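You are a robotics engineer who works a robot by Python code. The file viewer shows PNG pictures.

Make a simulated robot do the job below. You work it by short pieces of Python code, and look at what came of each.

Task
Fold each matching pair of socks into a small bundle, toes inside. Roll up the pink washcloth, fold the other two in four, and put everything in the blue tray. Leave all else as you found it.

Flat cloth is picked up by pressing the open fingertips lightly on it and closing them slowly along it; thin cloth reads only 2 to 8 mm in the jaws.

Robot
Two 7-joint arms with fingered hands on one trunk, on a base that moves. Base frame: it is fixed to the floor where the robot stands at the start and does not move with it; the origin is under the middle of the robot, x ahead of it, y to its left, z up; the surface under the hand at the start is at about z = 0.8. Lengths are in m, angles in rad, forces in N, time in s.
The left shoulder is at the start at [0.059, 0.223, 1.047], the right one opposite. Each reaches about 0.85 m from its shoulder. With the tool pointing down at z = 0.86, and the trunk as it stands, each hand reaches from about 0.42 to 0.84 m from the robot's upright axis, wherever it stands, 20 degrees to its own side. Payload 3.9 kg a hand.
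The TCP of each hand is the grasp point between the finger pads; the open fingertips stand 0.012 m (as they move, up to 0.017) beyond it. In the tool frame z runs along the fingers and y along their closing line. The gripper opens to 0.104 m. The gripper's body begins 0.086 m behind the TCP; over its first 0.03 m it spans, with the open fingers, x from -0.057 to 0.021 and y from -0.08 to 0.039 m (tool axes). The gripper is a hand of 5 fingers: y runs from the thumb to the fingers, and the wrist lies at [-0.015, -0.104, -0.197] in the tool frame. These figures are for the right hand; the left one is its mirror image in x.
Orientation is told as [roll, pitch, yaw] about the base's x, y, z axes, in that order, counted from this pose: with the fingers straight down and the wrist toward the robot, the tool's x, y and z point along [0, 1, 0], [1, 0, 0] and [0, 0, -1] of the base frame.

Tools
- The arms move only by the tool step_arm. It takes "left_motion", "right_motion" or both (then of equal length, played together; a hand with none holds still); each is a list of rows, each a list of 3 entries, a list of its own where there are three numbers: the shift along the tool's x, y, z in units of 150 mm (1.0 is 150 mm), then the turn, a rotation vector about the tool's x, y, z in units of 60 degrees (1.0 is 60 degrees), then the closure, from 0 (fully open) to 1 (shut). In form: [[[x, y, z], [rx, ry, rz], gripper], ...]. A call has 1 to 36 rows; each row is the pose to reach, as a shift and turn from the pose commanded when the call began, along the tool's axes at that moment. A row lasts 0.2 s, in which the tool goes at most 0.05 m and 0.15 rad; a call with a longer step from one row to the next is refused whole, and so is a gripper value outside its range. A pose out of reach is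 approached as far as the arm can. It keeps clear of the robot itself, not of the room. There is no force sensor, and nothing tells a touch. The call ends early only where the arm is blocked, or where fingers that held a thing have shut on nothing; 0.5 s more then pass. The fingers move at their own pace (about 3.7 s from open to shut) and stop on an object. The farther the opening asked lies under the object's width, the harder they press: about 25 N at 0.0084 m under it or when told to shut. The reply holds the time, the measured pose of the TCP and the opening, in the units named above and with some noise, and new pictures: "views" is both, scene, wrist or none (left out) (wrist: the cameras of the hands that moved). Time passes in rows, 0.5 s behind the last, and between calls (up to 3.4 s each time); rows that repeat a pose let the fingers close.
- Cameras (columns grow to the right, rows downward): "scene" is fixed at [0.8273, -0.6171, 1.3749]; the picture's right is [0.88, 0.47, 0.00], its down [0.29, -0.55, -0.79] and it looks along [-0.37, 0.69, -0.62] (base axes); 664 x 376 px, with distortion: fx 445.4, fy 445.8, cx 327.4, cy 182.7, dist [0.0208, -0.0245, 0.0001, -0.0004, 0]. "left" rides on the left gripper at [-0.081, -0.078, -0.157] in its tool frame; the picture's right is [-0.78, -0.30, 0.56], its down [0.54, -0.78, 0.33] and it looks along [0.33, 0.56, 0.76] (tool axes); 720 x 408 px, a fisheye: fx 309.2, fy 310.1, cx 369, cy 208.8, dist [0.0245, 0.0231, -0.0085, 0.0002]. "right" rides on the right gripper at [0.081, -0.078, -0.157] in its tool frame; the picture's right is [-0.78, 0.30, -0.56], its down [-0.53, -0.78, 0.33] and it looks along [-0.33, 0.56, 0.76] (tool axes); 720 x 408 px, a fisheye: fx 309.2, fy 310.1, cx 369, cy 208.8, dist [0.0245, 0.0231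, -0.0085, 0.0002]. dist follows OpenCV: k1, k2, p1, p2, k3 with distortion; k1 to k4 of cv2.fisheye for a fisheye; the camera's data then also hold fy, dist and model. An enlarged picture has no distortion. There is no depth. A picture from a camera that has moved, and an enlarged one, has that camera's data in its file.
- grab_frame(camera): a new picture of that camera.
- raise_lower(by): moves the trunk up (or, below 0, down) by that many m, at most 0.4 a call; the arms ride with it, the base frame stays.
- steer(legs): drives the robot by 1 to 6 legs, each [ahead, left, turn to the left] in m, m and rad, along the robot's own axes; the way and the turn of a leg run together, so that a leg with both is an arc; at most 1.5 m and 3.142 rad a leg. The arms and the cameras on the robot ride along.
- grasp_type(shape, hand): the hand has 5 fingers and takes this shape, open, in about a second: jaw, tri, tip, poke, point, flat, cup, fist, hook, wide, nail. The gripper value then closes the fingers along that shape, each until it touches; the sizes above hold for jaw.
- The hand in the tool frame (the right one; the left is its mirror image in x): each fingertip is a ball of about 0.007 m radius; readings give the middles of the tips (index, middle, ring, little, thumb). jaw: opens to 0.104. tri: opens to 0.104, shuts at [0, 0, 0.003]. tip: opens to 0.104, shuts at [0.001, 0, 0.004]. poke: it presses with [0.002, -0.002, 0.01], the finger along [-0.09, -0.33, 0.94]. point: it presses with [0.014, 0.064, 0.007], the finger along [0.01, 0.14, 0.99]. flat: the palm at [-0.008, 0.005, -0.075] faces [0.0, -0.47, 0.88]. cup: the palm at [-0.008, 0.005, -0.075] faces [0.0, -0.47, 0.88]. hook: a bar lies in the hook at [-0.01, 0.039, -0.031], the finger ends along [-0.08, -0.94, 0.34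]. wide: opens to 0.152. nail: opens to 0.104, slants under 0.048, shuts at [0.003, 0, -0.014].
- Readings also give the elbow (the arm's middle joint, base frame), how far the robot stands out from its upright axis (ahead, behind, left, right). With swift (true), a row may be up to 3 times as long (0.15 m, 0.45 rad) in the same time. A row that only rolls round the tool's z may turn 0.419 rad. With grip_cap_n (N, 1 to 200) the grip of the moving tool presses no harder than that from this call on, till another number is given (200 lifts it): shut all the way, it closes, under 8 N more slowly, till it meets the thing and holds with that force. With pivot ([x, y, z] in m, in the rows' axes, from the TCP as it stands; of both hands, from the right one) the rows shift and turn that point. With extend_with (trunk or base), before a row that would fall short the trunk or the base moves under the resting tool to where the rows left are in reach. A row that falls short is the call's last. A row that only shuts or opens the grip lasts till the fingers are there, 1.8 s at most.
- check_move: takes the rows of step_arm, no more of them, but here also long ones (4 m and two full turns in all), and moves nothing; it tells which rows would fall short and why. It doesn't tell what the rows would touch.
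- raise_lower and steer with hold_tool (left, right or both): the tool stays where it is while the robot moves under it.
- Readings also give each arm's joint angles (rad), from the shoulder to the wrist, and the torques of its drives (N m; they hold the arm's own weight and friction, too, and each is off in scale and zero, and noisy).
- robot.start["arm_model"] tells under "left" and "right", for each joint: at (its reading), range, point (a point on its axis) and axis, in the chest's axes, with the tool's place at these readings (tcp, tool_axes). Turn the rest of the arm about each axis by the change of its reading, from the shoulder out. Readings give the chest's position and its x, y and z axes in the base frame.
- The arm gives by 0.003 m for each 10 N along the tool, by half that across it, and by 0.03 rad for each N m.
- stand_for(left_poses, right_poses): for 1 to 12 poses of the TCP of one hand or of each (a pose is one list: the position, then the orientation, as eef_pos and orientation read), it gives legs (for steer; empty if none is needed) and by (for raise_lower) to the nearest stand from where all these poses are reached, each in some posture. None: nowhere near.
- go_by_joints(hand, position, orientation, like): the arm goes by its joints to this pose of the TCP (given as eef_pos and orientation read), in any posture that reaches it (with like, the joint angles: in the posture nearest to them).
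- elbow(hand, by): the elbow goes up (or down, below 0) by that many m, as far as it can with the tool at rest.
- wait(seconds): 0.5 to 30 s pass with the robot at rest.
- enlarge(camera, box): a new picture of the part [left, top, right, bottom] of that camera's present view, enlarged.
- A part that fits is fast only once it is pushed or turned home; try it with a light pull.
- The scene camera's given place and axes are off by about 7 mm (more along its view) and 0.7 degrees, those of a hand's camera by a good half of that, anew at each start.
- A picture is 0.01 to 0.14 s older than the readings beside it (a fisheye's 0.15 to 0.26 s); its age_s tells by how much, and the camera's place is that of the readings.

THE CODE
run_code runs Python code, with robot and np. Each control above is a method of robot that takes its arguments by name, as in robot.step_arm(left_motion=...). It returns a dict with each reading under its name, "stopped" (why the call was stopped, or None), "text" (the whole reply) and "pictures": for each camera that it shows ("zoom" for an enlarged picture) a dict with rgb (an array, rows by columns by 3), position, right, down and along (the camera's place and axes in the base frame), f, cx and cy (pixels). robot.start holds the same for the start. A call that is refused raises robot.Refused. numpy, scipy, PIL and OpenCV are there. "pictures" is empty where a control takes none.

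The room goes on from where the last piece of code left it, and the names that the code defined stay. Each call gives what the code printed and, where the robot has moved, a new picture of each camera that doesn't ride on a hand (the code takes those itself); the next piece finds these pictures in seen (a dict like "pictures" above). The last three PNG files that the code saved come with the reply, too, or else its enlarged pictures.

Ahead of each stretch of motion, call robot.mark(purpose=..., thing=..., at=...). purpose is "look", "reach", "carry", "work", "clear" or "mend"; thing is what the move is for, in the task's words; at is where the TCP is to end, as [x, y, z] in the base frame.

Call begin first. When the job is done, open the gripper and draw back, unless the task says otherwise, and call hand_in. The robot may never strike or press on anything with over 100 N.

Request:
begin()

```text
The code runs in /workdir/runs/start0.
clock: 0.0
left_eef_pos: [0.5713, 0.1428, 0.9162]
left_orientation: [-0.002, 0.002, 0.0]
left_opening: 0.1037
left_shape: jaw
left_fingertips: [[-0.0065, 0.0583, 0.0034], [0.0113, 0.0584, 0.0039], [0.0284, 0.0601, 0.0002], [0.0431, 0.0569, -0.0184], [-0.0001, -0.06, 0.0016]]
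left_joint angles: [1.463, 0.6, -0.974, 1.827, 0.86, -1.702, 0.946]
left_joint torques: [13.22, 1.32, 6.4, 1.17, -0.6, 0.42, -0.01]
left_elbow: [0.331, 0.394, 0.98]
right_eef_pos: [0.4298, -0.2633, 1.0194]
right_orientation: [0.002, 0.002, 0.0]
right_opening: 0.1037
right_shape: jaw
right_fingertips: [[0.0067, 0.0581, 0.0028], [-0.0104, 0.0591, 0.0038], [-0.0283, 0.0589, 0.0004], [-0.0428, 0.0575, -0.0189], [0.0002, -0.0584, 0.0024]]
right_joint angles: [0.061, 2.213, 0.482, 2.21, 1.745, -1.009, 0.974]
right_joint torques: [7.39, 7.58, 5.28, -4.19, -0.5, 0.47, -0.03]
right_elbow: [0.1, -0.48, 1.247]
trunk travel left (down, up): [-0.171, 0.22]
robot x, y, heading: [0.0019, 0.0054, 0.003]
stands out: [0.65, 0.42, 0.47, 0.56]
chest position: [0.0214, -0.0006, 1.053]
chest axes: [[0.9849, 0.0001, -0.1733], [0.0, 1.0, 0.0006], [0.1733, -0.0006, 0.9849]]
at 0 s; pictures: scene
```

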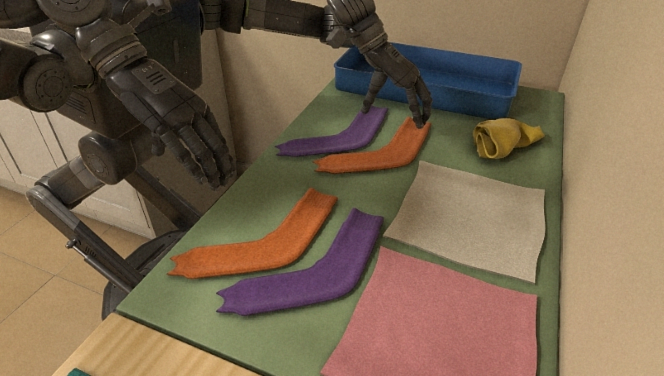

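```python
import json
from PIL import Image
print(robot.start.keys())
for k,v in robot.start.items():
    if k not in('pictures','text'): print(k, v)
for c in ['scene','left','right']:
    r=robot.grab_frame(camera=c)
    p=r['pictures'][c]
    print(c,{k:v for k,v in p.items() if k!='rgb'})
    im=Image.fromarray(p['rgb']); im=im.resize((im.width*2,im.height*2),Image.LANCZOS); im.save(f'{c}0.png')
print([m for m in dir(robot) if not m.startswith('_')])
```

```text
dict_keys(['stopped', 'text', 'clock', 'left_eef_pos', 'left_orientation', 'left_opening', 'left_shape', 'left_fingertips', 'left_joint angles', 'left_joint torques', 'left_elbow', 'right_eef_pos', 'right_orientation', 'right_opening', 'right_shape', 'right_fingertips', 'right_joint angles', 'right_joint torques', 'right_elbow', 'trunk travel left (down, up)', 'robot x, y, heading', 'stands out', 'chest position', 'chest axes', 'pictures', 'arm_model'])
stopped None
clock 0.0
left_eef_pos [0.5713, 0.1428, 0.9162]
left_orientation [-0.002, 0.002, 0.0]
left_opening 0.1037
left_shape jaw
left_fingertips [[-0.0065, 0.0583, 0.0034], [0.0113, 0.0584, 0.0039], [0.0284, 0.0601, 0.0002], [0.0431, 0.0569, -0.0184], [-0.0001, -0.06, 0.0016]]
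left_joint angles [1.463, 0.6, -0.974, 1.827, 0.86, -1.702, 0.946]
left_joint torques [13.22, 1.32, 6.4, 1.17, -0.6, 0.42, -0.01]
left_elbow [0.331, 0.394, 0.98]
right_eef_pos [0.4298, -0.2633, 1.0194]
right_orientation [0.002, 0.002, 0.0]
right_opening 0.1037
right_shape jaw
right_fingertips [[0.0067, 0.0581, 0.0028], [-0.0104, 0.0591, 0.0038], [-0.0283, 0.0589, 0.0004], [-0.0428, 0.0575, -0.0189], [0.0002, -0.0584, 0.0024]]
right_joint angles [0.061, 2.213, 0.482, 2.21, 1.745, -1.009, 0.974]
right_joint torques [7.39, 7.58, 5.28, -4.19, -0.5, 0.47, -0.03]
right_elbow [0.1, -0.48, 1.247]
trunk travel left (down, up) [-0.171, 0.22]
robot x, y, heading [0.0019, 0.0054, 0.003]
stands out [0.65, 0.42, 0.47, 0.56]
chest position [0.0214, -0.0006, 1.053]
chest axes [[0.9849, 0.0001, -0.1733], [0.0, 1.0, 0.0006], [0.1733, -0.0006, 0.9849]]
arm_model {'left': {'at': [1.46189, 0.60022, -0.97424, 1.82719, 0.86027, -1.70152, 0.94614], 'range': [[-1.15192, 2.96706], [-0.40143, 2.56563], [-2.56563, 2.56563], [0.03491, 2.51327], [-2.86234, 2.86234], [-2.00713, 2.00713], [-3.00197, 3.00197]], 'point': [[0.0383, 0.1541, 0.0003], [0.0383, 0.2236, 0.0003], [0.119, 0.2791, -0.0084], [0.3176, 0.395, -0.0186], [0.3651, 0.3247, 0.0321], [0.4267, 0.1595, 0.1379], [0.4669, 0.1594, 0.1004]], 'axis': [[-0.0001, -1.0, 0.0006], [0.1072, 0.0005, 0.9942], [-0.8205, -0.5647, 0.0888], [0.2268, -0.4642, -0.8562], [-0.2995, 0.8033, -0.5148], [-0.5546, -0.5856, -0.5911], [-0.7307, 0.0028, 0.6827]], 'slides': [False, False, False, False, False, False, False], 'tcp': [0.5636, 0.1439, -0.0383], 'tool_axes': [[0.0014, 1.0, -0.0026], [0.985, -0.0009, 0.1726], [0.1726, -0.0028, -0.985]]}, 'right': {'at': [0.06021, 2.21255, 0.48119, 2.20871, 1.74498, -1.00863, 0.9732], 'range': [[-1.15192, 2.96706], [-0.40143,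 2.56563], [-2.56563, 2.56563], [0.03491, 2.51327], [-2.86234, 2.86234], [-2.00713, 2.00713], [-3.00197, 3.00197]], 'point': [[0.0383, -0.1529, 0.0005], [0.0383, -0.2225, 0.0005], [0.0346, -0.3011, 0.0593], [0.0434, -0.4792, 0.2049], [0.1222, -0.4211, 0.2181], [0.2691, -0.2772, 0.2151], [0.3093, -0.2772, 0.1775]], 'axis': [[-0.0001, -1.0, 0.0006], [-0.9981, 0.0001, -0.0618], [-0.0371, -0.8007, 0.598], [-0.5058, 0.5311, 0.6798], [0.7144, 0.6996, -0.015], [0.5639, -0.5628, 0.6044], [0.7314, 0.0004, -0.682]], 'slides': [False, False, False, False, False, False, False], 'tcp': [0.4062, -0.2621, 0.0389], 'tool_axes': [[-0.0002, 1.0, 0.0004], [0.9848, 0.0001, 0.1736], [0.1736, 0.0004, -0.9848]]}}
scene {'position': array([ 0.8273, -0.6171,  1.3749]), 'right': array([0.8837, 0.4681, 0.    ]), 'down': array([ 0.2899, -0.5474, -0.785 ]), 'along': array([-0.3674,  0.6937, -0.6195]), 'f': 445.4, 'cx': 327.4, 'cy': 182.7, 'fy': 445.8, 'dist': array([ 0.0208, -0.0245,  0.0001, -0.0004,  0.    ]), 'model': 'radial', 'age_s': 0.033}
left {'position': array([0.4937, 0.0626, 1.0741]), 'right': array([-0.295 , -0.7779, -0.5549]), 'down': array([-0.7777,  0.5328, -0.3336]), 'along': array([ 0.5552,  0.3331, -0.762 ]), 'f': 309.2, 'cx': 369.0, 'cy': 208.8, 'fy': 310.1, 'dist': array([ 0.0245,  0.0231, -0.0085,  0.0002]), 'model': 'fisheye', 'age_s': 0.211}
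right {'position': array([ 0.3519, -0.1816,  1.177 ]), 'right': array([ 0.2977, -0.7757,  0.5564]), 'down': array([-0.7751, -0.5366, -0.3335]), 'along': array([ 0.5573, -0.332 , -0.761 ]), 'f': 309.2, 'cx': 369.0, 'cy': 208.8, 'fy': 310.1, 'dist': array([ 0.0245,  0.0231, -0.0085,  0.0002]), 'model': 'fisheye', 'age_s': 0.19}
['Refused', 'start']
at 0 s; pictures: scene0.png, left0.png, right0.png
```

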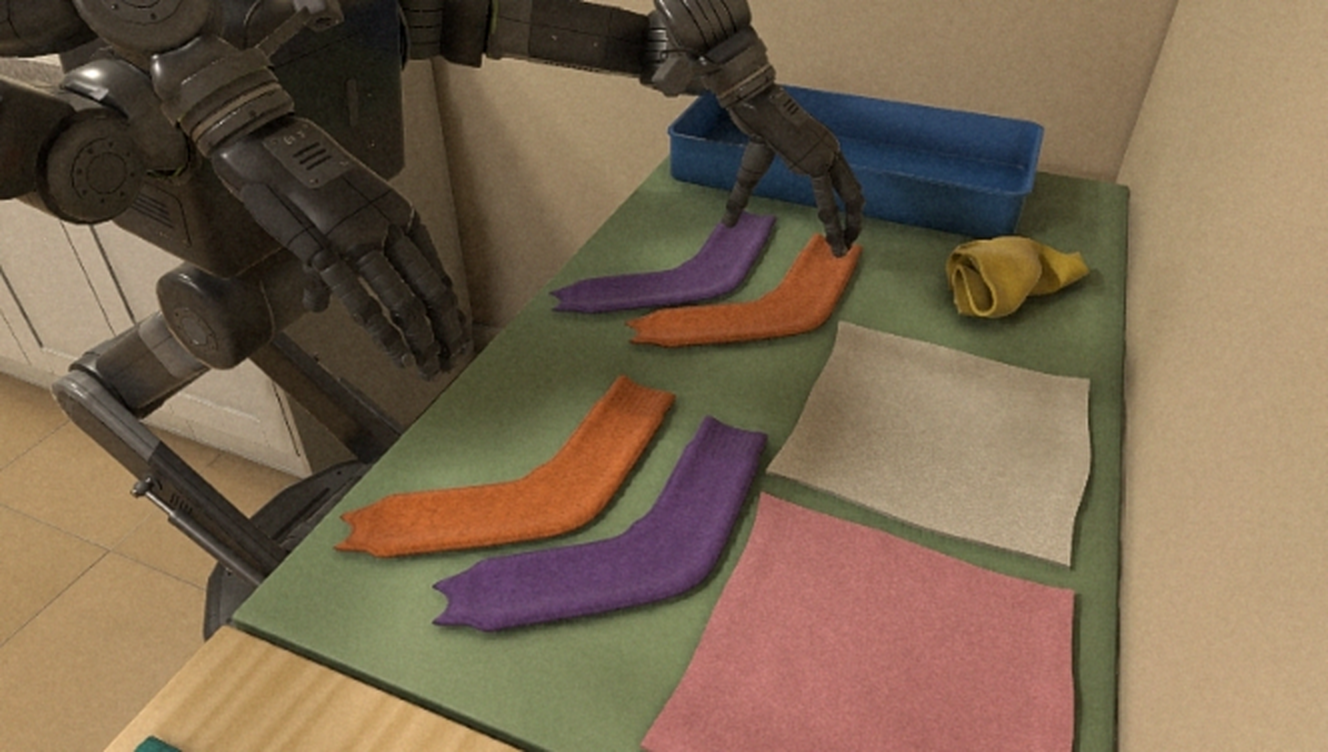

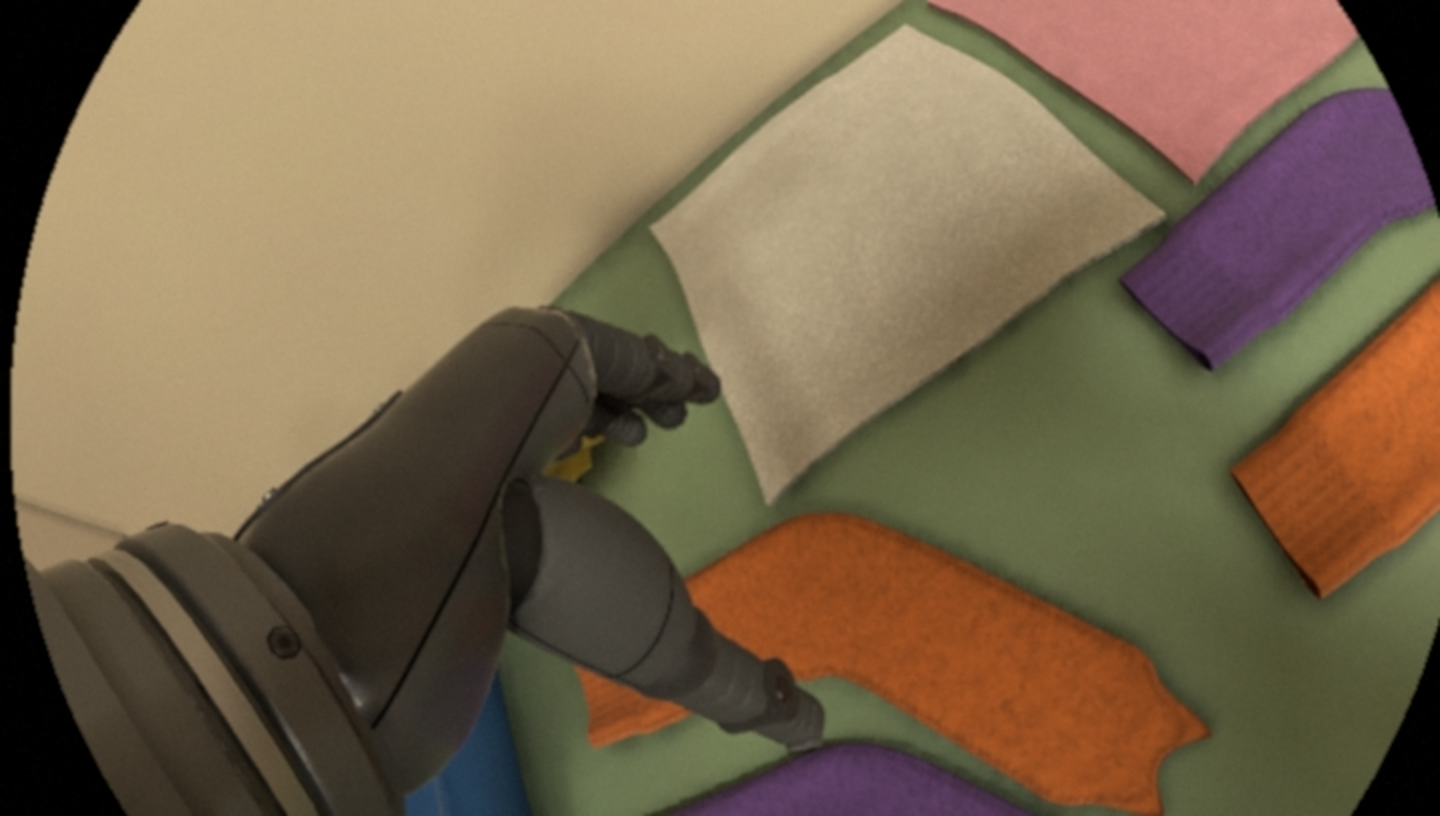

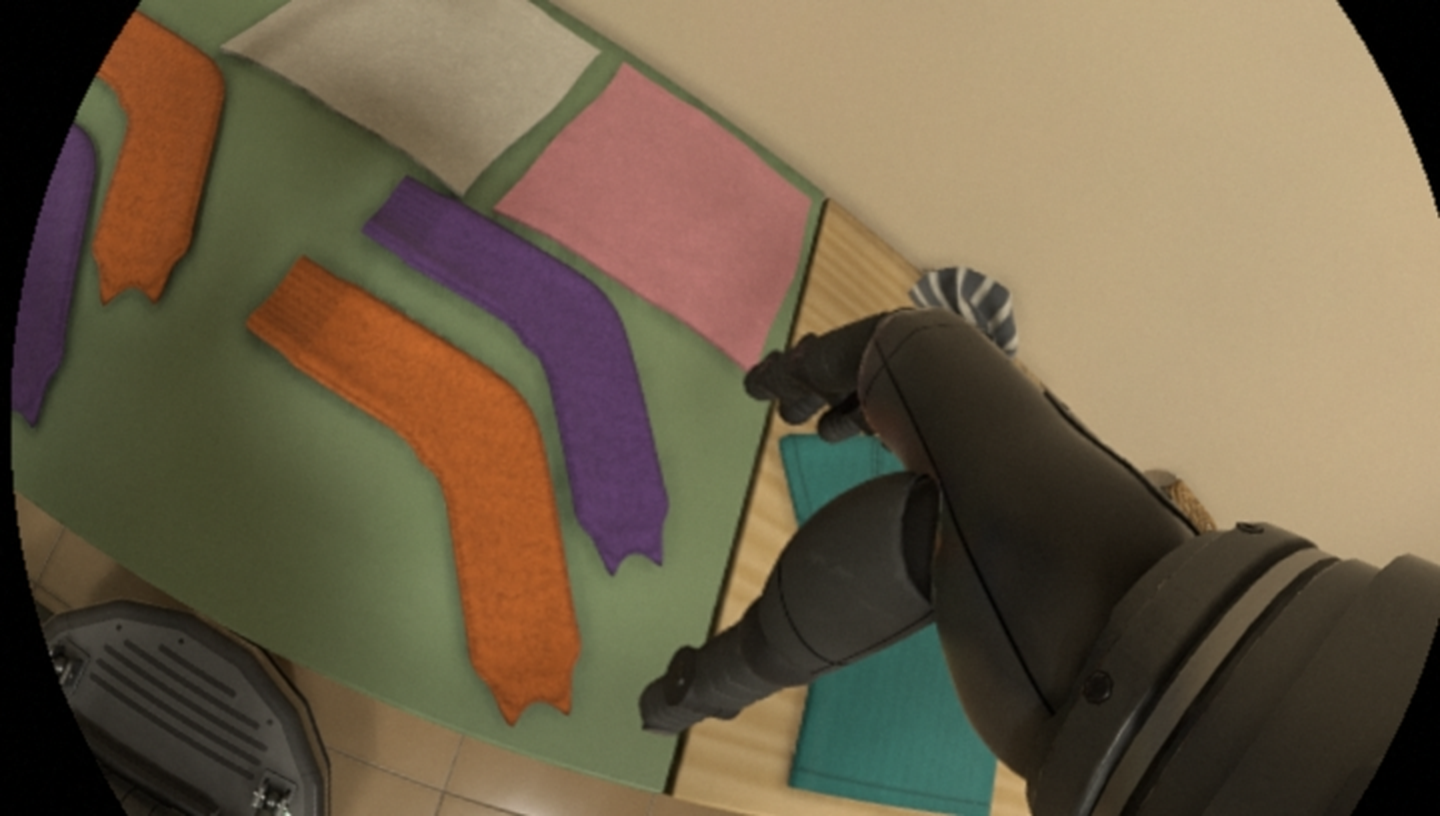

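```python
import cv2
from PIL import ImageDraw
from scipy.spatial.transform import Rotation as Rot
def camR(p):
    R=np.stack([p['right'],p['down'],p['along']]).astype(float)
    u,s,vt=np.linalg.svd(R); return u@vt
def proj(p,P):
    P=np.asarray(P,float); sh=P.shape[:-1]; P=P.reshape(-1,3)
    X=(P-p['position'])@camR(p).T
    m=p.get('model'); fy=p.get('fy',p['f'])
    if m=='fisheye':
        r=np.hypot(X[:,0],X[:,1]); th=np.arctan2(r,X[:,2]); k=p['dist']
        td=th*(1+k[0]*th**2+k[1]*th**4+k[2]*th**6+k[3]*th**8)
        td=np.where(th>1.35,10,td)
        x=X[:,0]/np.maximum(r,1e-9)*td; y=X[:,1]/np.maximum(r,1e-9)*td
    else:
        z=np.maximum(X[:,2],1e-6); x=X[:,0]/z; y=X[:,1]/z
        if m=='radial':
            k1,k2,p1,p2,k3=p['dist']; r2=x*x+y*y
            f=1+k1*r2+k2*r2**2+k3*r2**3
            f=np.where(r2>1.5,100,f)
            x,y=x*f+2*p1*x*y+p2*(r2+2*x*x), y*f+p1*(r2+2*y*y)+2*p2*x*y
    return np.stack([p['f']*x+p['cx'],fy*y+p['cy']],-1).reshape(sh+(2,))
def ray(p,uv):
    uv=np.asarray(uv,float).reshape(-1,2)
    m=p.get('model'); fy=p.get('fy',p['f'])
    K=np.array([[p['f'],0,p['cx']],[0,fy,p['cy']],[0,0,1]])
    if m=='fisheye':
        x=(uv[:,0]-p['cx'])/p['f']; y=(uv[:,1]-p['cy'])/fy; td=np.hypot(x,y); th=td.copy(); k=p['dist']
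        for _ in range(30): th=td/(1+k[0]*th**2+k[1]*th**4+k[2]*th**6+k[3]*th**8)
        d=np.stack([x/np.maximum(td,1e-9)*np.sin(th),y/np.maximum(td,1e-9)*np.sin(th),np.cos(th)],-1)
    else:
        n=cv2.undistortPoints(uv.reshape(-1,1,2),K,np.array(p['dist']) if m=='radial' else None).reshape(-1,2)
        d=np.c_[n,np.ones(len(n))]
    d=d@camR(p); return d/np.linalg.norm(d,axis=1,keepdims=True)
def onz(p,uv,z=0.8):
    d=ray(p,uv); t=(z-p['position'][2])/d[:,2]; return p['position']+d*t[:,None]
def tri(obs):
    A=np.zeros((3,3)); b=np.zeros(3); L=[]
    for p,uv in obs:
        d=ray(p,uv)[0]; M=np.eye(3)-np.outer(d,d); A+=M; b+=M@p['position']; L.append((M,p['position']))
    X=np.linalg.solve(A,b); return X,[np.linalg.norm(M@(X-o)) for M,o in L]
def ortho(p,xr=(0.2,0.95),yr=(-0.55,0.65),z=0.8,s=1100,grid=0.05,name=None):
    # picture: up = +x, left = +y
    W=int((yr[1]-yr[0])*s); H=int((xr[1]-xr[0])*s)
    Y,X=np.meshgrid(yr[1]-np.arange(W)/s, xr[1]-np.arange(H)/s)
    uv=proj(p,np.stack([X,Y,np.full_like(X,z)],-1)).astype(np.float32)
    im=cv2.remap(p['rgb'],uv[...,0],uv[...,1],cv2.INTER_CUBIC)
    if grid:
        ov=im.copy()
        for x in np.arange(np.ceil(xr[0]/grid-1e-6)*grid,xr[1],grid):
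            v=int(round((xr[1]-x)*s)); cv2.line(ov,(0,v),(W,v),(255,255,255),1)
        for y in np.arange(np.ceil(yr[0]/grid-1e-6)*grid,yr[1],grid):
            u=int(round((yr[1]-y)*s)); cv2.line(ov,(u,0),(u,H),(255,255,255),1)
        im=cv2.addWeighted(im,0.75,ov,0.25,0)
        for x in np.arange(np.ceil(xr[0]/grid-1e-6)*grid,xr[1],grid):
            v=int(round((xr[1]-x)*s)); cv2.putText(im,f'{x:.2f}',(2,v-2),0,0.42,(255,255,0),1,cv2.LINE_AA)
        for y in np.arange(np.ceil(yr[0]/grid-1e-6)*grid,yr[1],grid):
            u=int(round((yr[1]-y)*s)); cv2.putText(im,f'{y:.2f}',(u-16,H-4),0,0.42,(0,255,255),1,cv2.LINE_AA)
    if name: Image.fromarray(im).save(name)
    return im
def grab(c): return robot.grab_frame(camera=c)['pictures'][c]
P0={c:grab(c) for c in ['scene','left','right']}
for c in P0: ortho(P0[c],name=f'o_{c}.png')
# triangulate some corners
pts={'beige near-right':[('scene',(768,470)),('left',(1166,214)),('right',(462,196))],
'beige far-right':[('scene',(1070,566)),('left',(906,24)),('right',(601,52))],
'beige near-left':[('scene',(840,321)),('left',(771,505)),('right',(221,48))],
'beige far-left':[('scene',(1089,380)),('left',(651,228))],
'pink near-left':[('scene',(762,492)),('left',(1195,183)),('right',(495,208))],
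'pink far-left':[('scene',(1074,591)),('right',(624,63))],
'mat near-right':[('scene',(232,619)),('right',(665,791))],
}
for k,v in pts.items():
    X,e=tri([(P0[c],(np.array(uv)+0.5)/2-0.5) for c,uv in v]); print(k,X.round(4),np.round(e,4))
```

```text
beige near-right [ 0.648  -0.0692  0.8051] [0.0037 0.0021 0.0024]
beige far-right [ 0.9021 -0.0574  0.8061] [0.0036 0.0027 0.001 ]
beige near-left [0.6327 0.1785 0.8065] [0.0037 0.0022 0.0046]
beige far-left [0.885  0.1924 0.811 ] [0.0029 0.0029]
pink near-left [ 0.6541 -0.0951  0.8048] [0.0024 0.0031 0.0025]
pink far-left [ 0.9092 -0.082   0.808 ] [0.0023 0.0023]
mat near-right [ 0.3463 -0.3969  0.7957] [0.0032 0.0032]
at 0 s; pictures: o_scene.png, o_left.png, o_right.png
```

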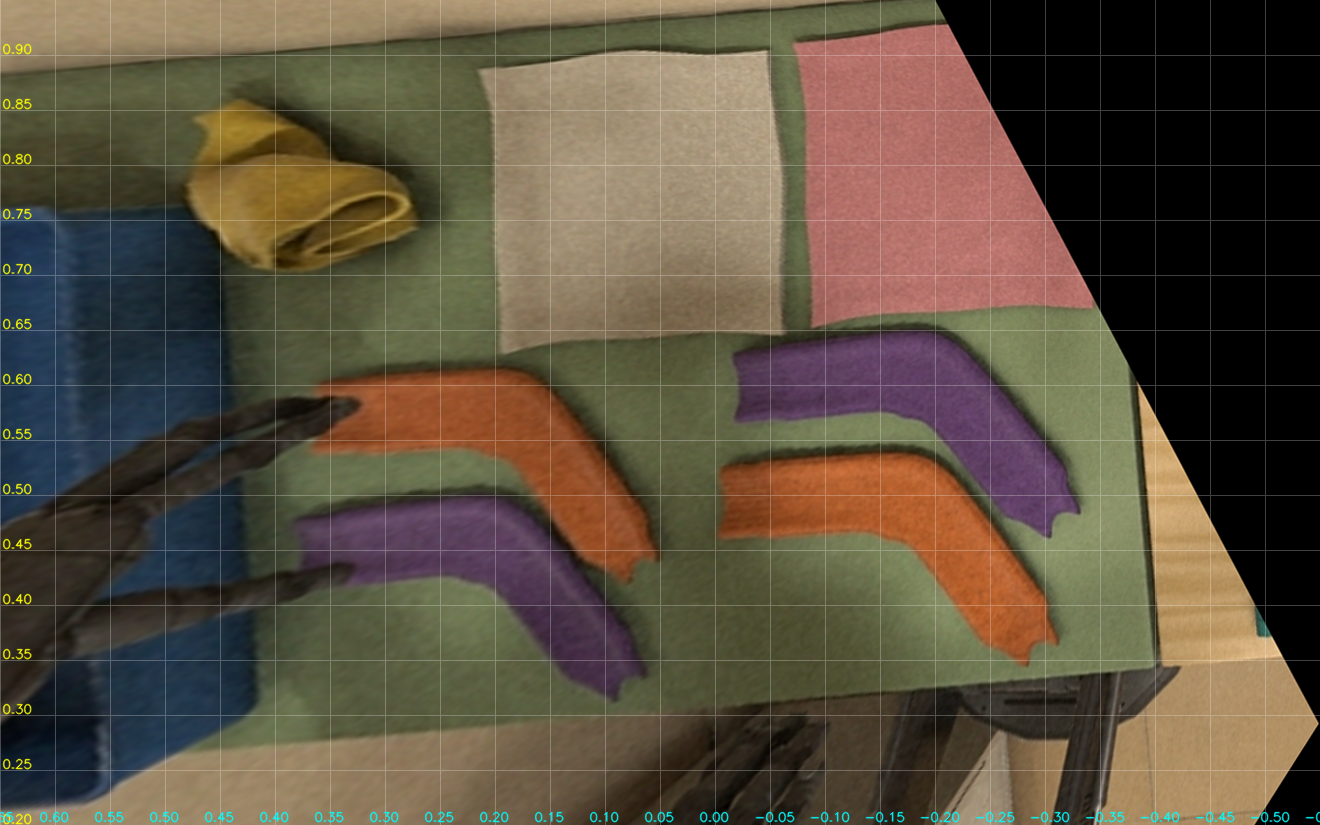

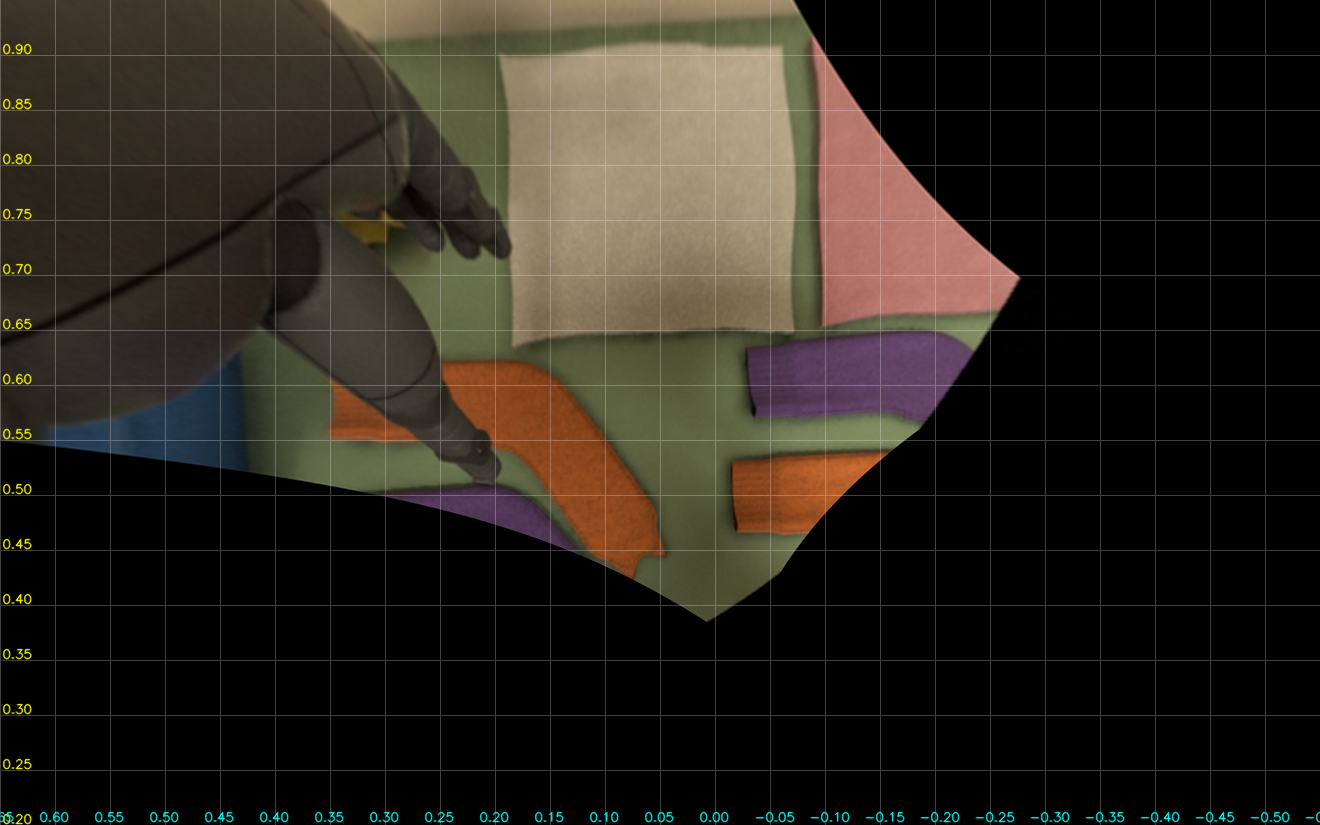

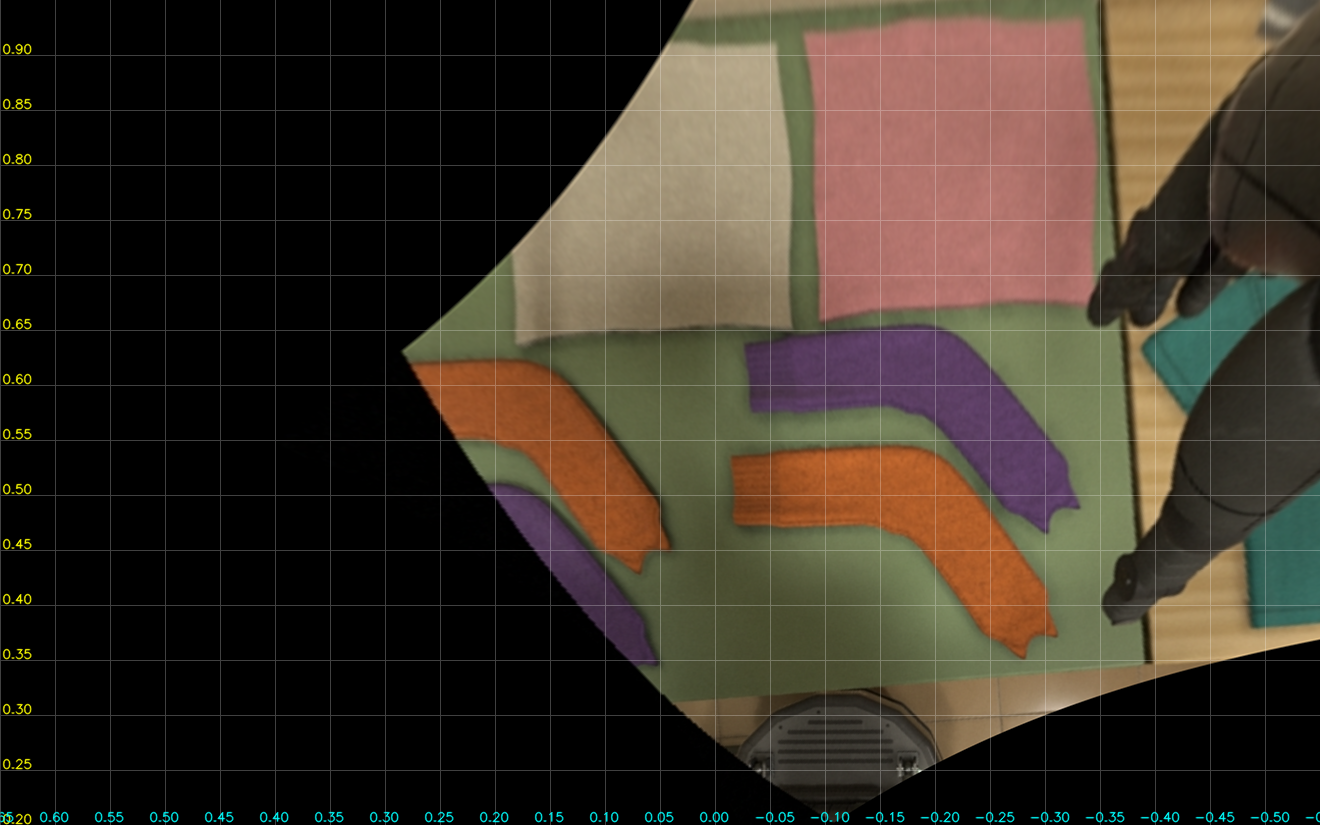

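```python
def zoom(c,box,name=None):
    p=robot.enlarge(camera=c,box=box)['pictures']['zoom']
    if name: Image.fromarray(p['rgb']).save(name)
    return p
z1=zoom('scene',[455,100,565,175],'z1.png'); print(z1['rgb'].shape,{k:v for k,v in z1.items() if k!='rgb'})
z2=zoom('scene',[320,25,580,175],'z2.png')
z3=zoom('scene',[155,175,395,325],'z3.png')
```

```text
(377, 664, 3) {'position': array([ 0.8273, -0.6171,  1.3749]), 'right': array([0.8837, 0.4681, 0.    ]), 'down': array([ 0.2899, -0.5474, -0.785 ]), 'along': array([-0.3674,  0.6937, -0.6195]), 'f': 2243.6, 'cx': -585.3, 'cy': 415.1, 'age_s': 0.033}
at 0 s; pictures: z1.png, z2.png, z3.png
```

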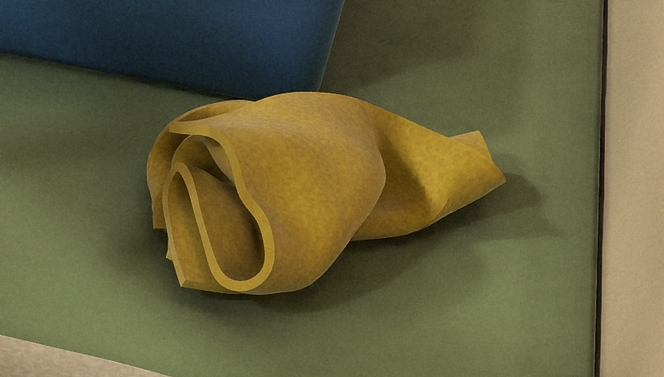

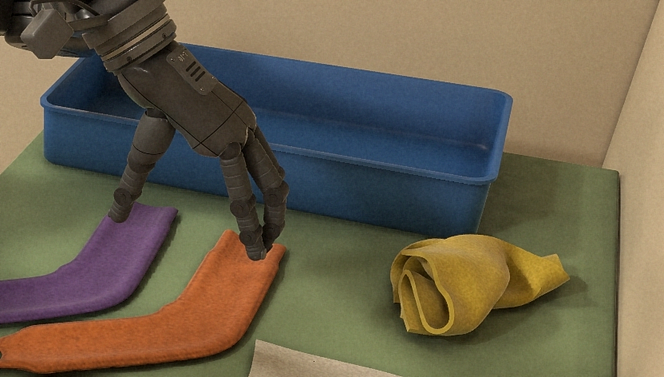

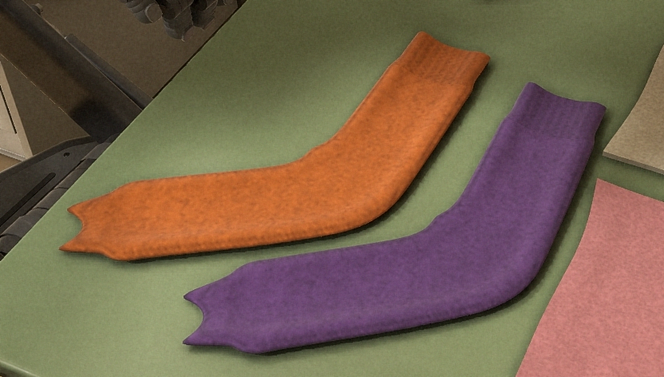

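```python
R0=np.array([[0,1,0],[1,0,0],[0,0,-1.]])
def Rof(o): return Rot.from_euler('xyz',o).as_matrix()@R0
def oof(R): return Rot.from_matrix(R@R0.T).as_euler('xyz')
def tips(r,h): return np.array(r[h+'_eef_pos'])+np.array(r[h+'_fingertips'])@Rof(r[h+'_orientation']).T
def draw(p,P,rad=0.007,scale=1,col=(0,255,0),im=None):
    if im is None: im=cv2.resize(p['rgb'],None,fx=scale,fy=scale,interpolation=cv2.INTER_CUBIC)
    for X in P:
        uv=(proj(p,X)+0.5)*scale-0.5; r=rad/np.linalg.norm(X-p['position'])*p['f']*scale
        if np.all(np.abs(uv)<1e4): cv2.circle(im,(int(round(uv[0]*8)),int(round(uv[1]*8))),int(r*8),col,1,cv2.LINE_AA,3)
    return im
S=robot.start
za=zoom('scene',[345,70,455,135]); zb=zoom('scene',[140,125,250,200])
def br(im,g=0.6): return (255*(im/255.)**g).astype(np.uint8)
za['rgb']=br(za['rgb']); zb['rgb']=br(zb['rgb'])
a=draw(za,tips(S,'left')); b=draw(zb,tips(S,'right'))
Image.fromarray(np.hstack([a,b[:a.shape[0]]])).save('a.png')
zl=zoom('left',[270,150,470,400]); zr=zoom('right',[270,150,470,400])
zl['rgb']=br(zl['rgb']); zr['rgb']=br(zr['rgb'])
Image.fromarray(np.hstack([draw(zl,tips(S,'left'),scale=2)[:,400:1100],draw(zr,tips(S,'right'),scale=2)[:,400:1100]])).save('b.png')
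print(zl['rgb'].shape)
```

```text
(720, 720, 3)
at 0 s; pictures: a.png, b.png
```

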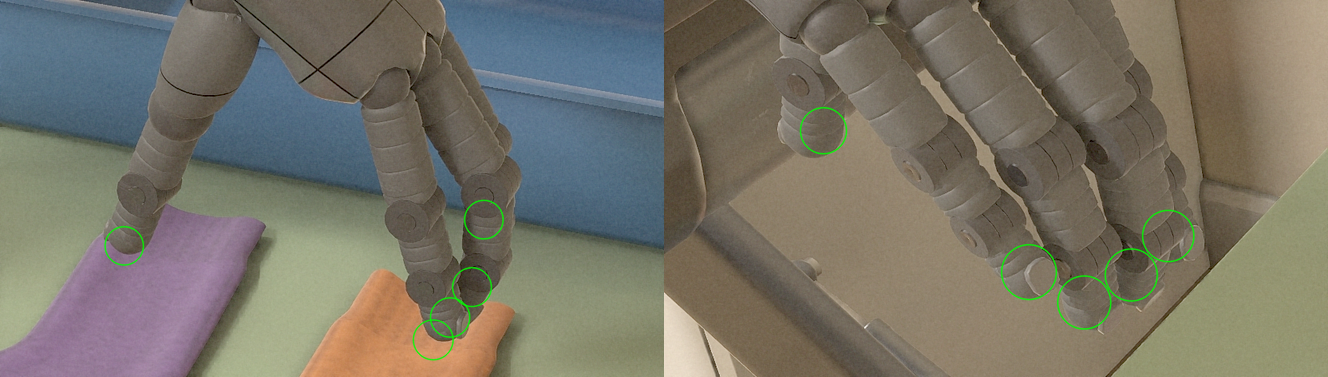

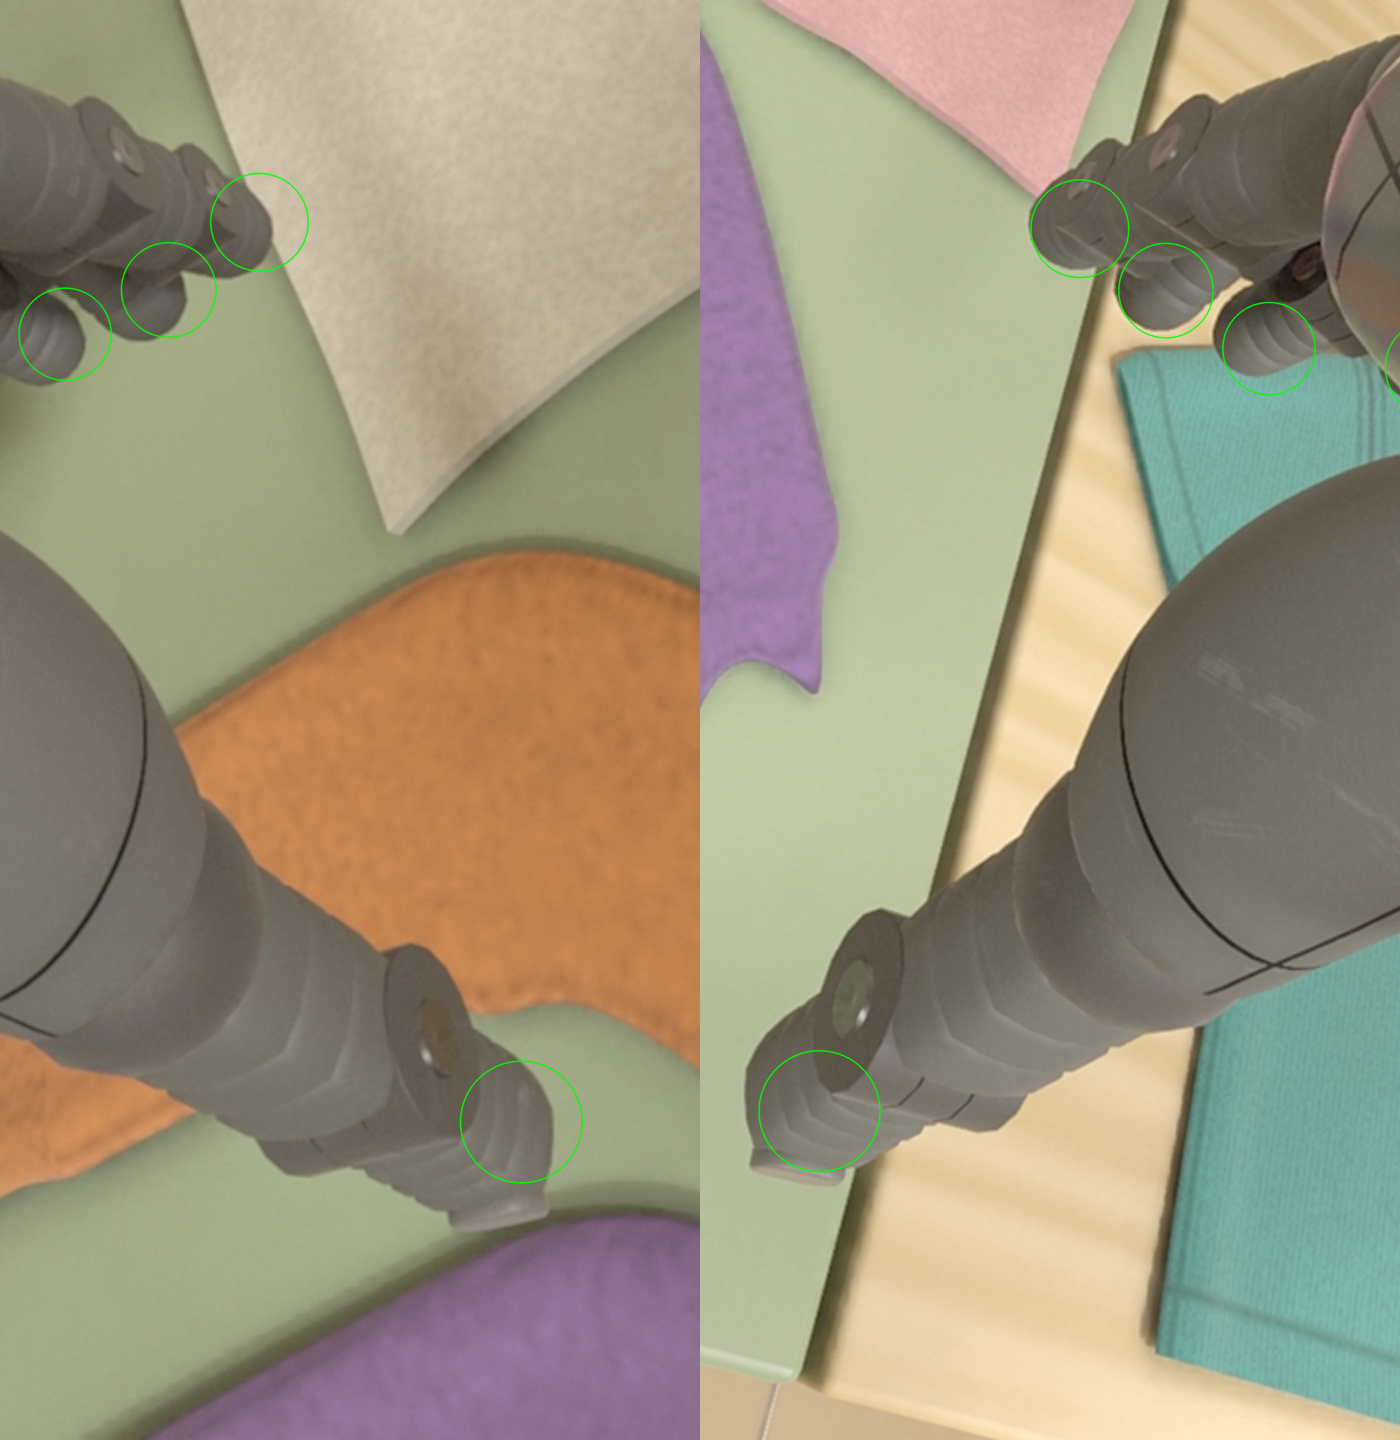

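```python
from scipy.optimize import least_squares
CAL={c:np.zeros(6) for c in ['scene','left','right']}
def corr(p,c,v=None):
    v=CAL[c] if v is None else v
    R=camR(p); q=dict(p); q['position']=p['position']+v[:3]@R
    R2=Rot.from_rotvec(v[3:]).as_matrix()@R; q['right'],q['down'],q['along']=R2; return q
h2=lambda u,v:(np.array([u,v])+0.5)/2-0.5
TL=tips(S,'left'); TR=tips(S,'right')
known=[('left',zl,h2(222+400,228),TL[0],8),('left',zl,h2(138+400,293),TL[1],8),('left',zl,h2(37+400,338),TL[2],8),('left',zl,h2(490+400,1130),TL[4],10),
('right',zr,h2(1078-300,220),TR[0],8),('right',zr,h2(1162-300,283),TR[1],8),('right',zr,h2(1260-300,329),TR[2],8),('right',zr,h2(808-300,1110),TR[4],10),
('scene',za,(126,235),TL[4],4),('scene',za,(440,322),TL[0],4),('scene',zb,(808-664,131),TR[4],6),('scene',zb,(1027-664,272),TR[3],6),('scene',zb,(1085-664,300),TR[2],6)]
pts.update({'purpleR toe1':[('scene',(433,586)),('right',(613,575))],'purpleR toe2':[('scene',(434,623)),('right',(662,566))],
'orangeR toe1':[('scene',(340,515)),('right',(513,726))],'orangeR toe2':[('scene',(333,546)),('right',(571,714))],
'orangeL toe2':[('scene',(630,343)),('left',(1210,734)),('right',(157,302))],'orangeL toe1':[('scene',(627,323)),('right',(104,304))]})
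names=list(pts); X0=np.array([tri([(P0[c],h2(*uv)) for c,uv in pts[k]])[0] for k in names])
def res(x):
    v=dict(zip(['scene','left','right'],x[:18].reshape(3,6))); zc=x[18]; X=x[19:].reshape(-1,3); r=[]
    r+=list(v['scene']/np.array([.004,.004,.007,.007,.007,.007]))
    for c in['left','right']: r+=list(v[c]/np.array([.0025,.0025,.004,.004,.004,.004]))
    for c,p,uv,P,s in known: r+=list((proj(corr(p,c,v[c]),P)-uv)/s)
    for k,P in zip(names,X):
        for c,uv in pts[k]: r+=list((proj(corr(P0[c],c,v[c]),P)-h2(*uv))/0.8)
        if k.startswith(('beige','pink')): r.append((P[2]-zc)/0.001)
    return np.array(r)
sol=least_squares(res,np.r_[np.zeros(18),0.805,X0.ravel()],x_scale=0.003)
print(sol.cost,sol.x[:18].reshape(3,6).round(4),sol.x[18])
for k,P in zip(names,sol.x[19:].reshape(-1,3)): print(k,P.round(4))
for i,c in enumerate(['scene','left','right']): CAL[c]=sol.x[6*i:6*i+6].copy()
def grab(c): return corr(robot.grab_frame(camera=c)['pictures'][c],c)
def zoom(c,box,name=None):
    p=corr(robot.enlarge(camera=c,box=[int(b) for b in box])['pictures']['zoom'],c)
    if name: Image.fromarray(p['rgb']).save(name)
    return p
def zoomat(c,P,half=0.1,name=None):
    p=grab(c); uv=proj(p,P); r=half/np.linalg.norm(np.array(P)-p['position'])*p['f']; H,W=p['rgb'].shape[:2]
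    ry=r*(H/W if c=='scene' else 1)
    return zoom(c,[max(0,uv[0]-r),max(0,uv[1]-ry),min(W,uv[0]+r),min(H,uv[1]+ry)],name)
zs=zoom('scene',[150,85,450,330])
ortho(zs,xr=(0.28,0.70),yr=(-0.40,0.45),z=0.808,s=1700,name='a.png')
ortho(grab('right'),xr=(0.28,0.70),yr=(-0.40,0.45),z=0.808,s=1700,name='b.png')
ortho(grab('left'),xr=(0.28,0.70),yr=(-0.40,0.45),z=0.808,s=1700,name='c.png')
```

```text
15.814500351777538 [[-0.0027 -0.0003  0.0106  0.0031 -0.0015 -0.0079]
 [ 0.0026 -0.0013  0.0021  0.0012 -0.0012  0.0055]
 [ 0.0011 -0.     -0.0049  0.0052  0.0032  0.0007]] 0.8054701232580825
beige near-right [ 0.6462 -0.07    0.8052]
beige far-right [ 0.8982 -0.0584  0.8054]
beige near-left [0.6311 0.1767 0.8053]
beige far-left [0.883  0.1896 0.8062]
pink near-left [ 0.6522 -0.0954  0.8049]
pink far-left [ 0.9045 -0.0831  0.8058]
mat near-right [ 0.3432 -0.395   0.7975]
purpleR toe1 [ 0.4616 -0.3028  0.8014]
purpleR toe2 [ 0.4841 -0.3312  0.8031]
orangeR toe1 [ 0.3466 -0.2814  0.8034]
orangeR toe2 [ 0.3676 -0.311   0.8063]
orangeL toe2 [0.4468 0.042  0.8024]
orangeL toe1 [0.4255 0.0717 0.8012]
at 0 s; pictures: a.png, b.png, c.png
```

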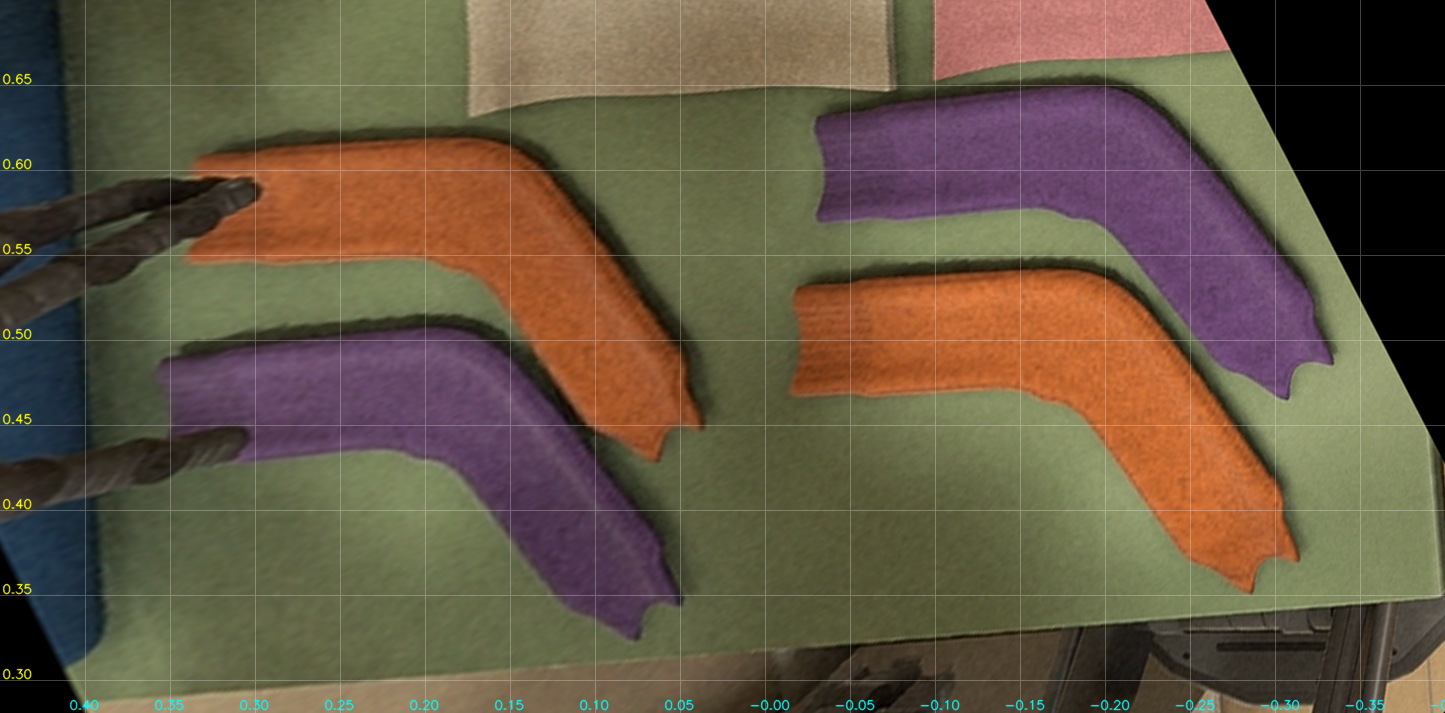

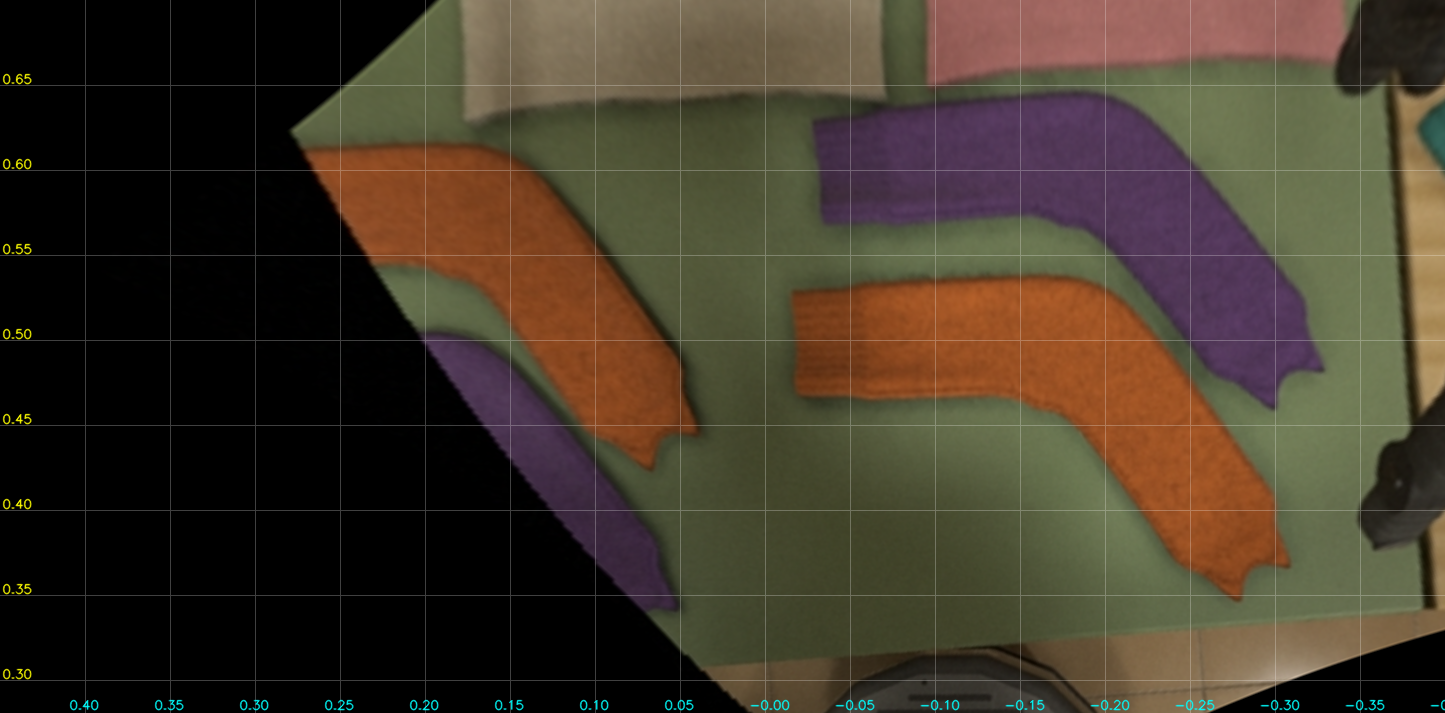

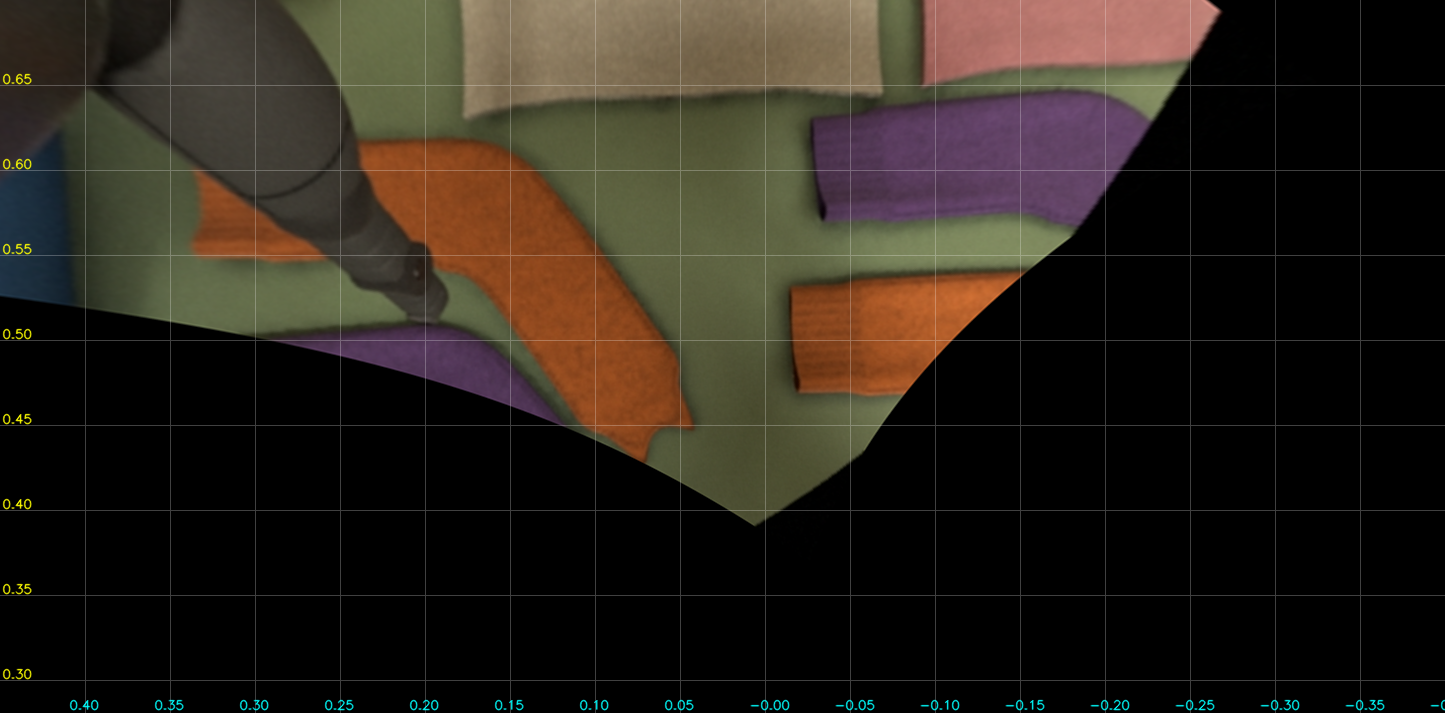

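```python
a=zoomat('left',[0.55,-0.03,0.805],0.09); Image.fromarray(br(a['rgb'],0.7)).save('a.png')
b=zoomat('right',[0.42,-0.29,0.805],0.09); Image.fromarray(br(b['rgb'],0.7)).save('b.png')
c=zoomat('scene',[0.42,-0.29,0.805],0.09); Image.fromarray(cv2.resize(br(c['rgb'],0.7),None,fx=2,fy=2)).save('c.png')
```

```text
at 0 s; pictures: a.png, b.png, c.png
```

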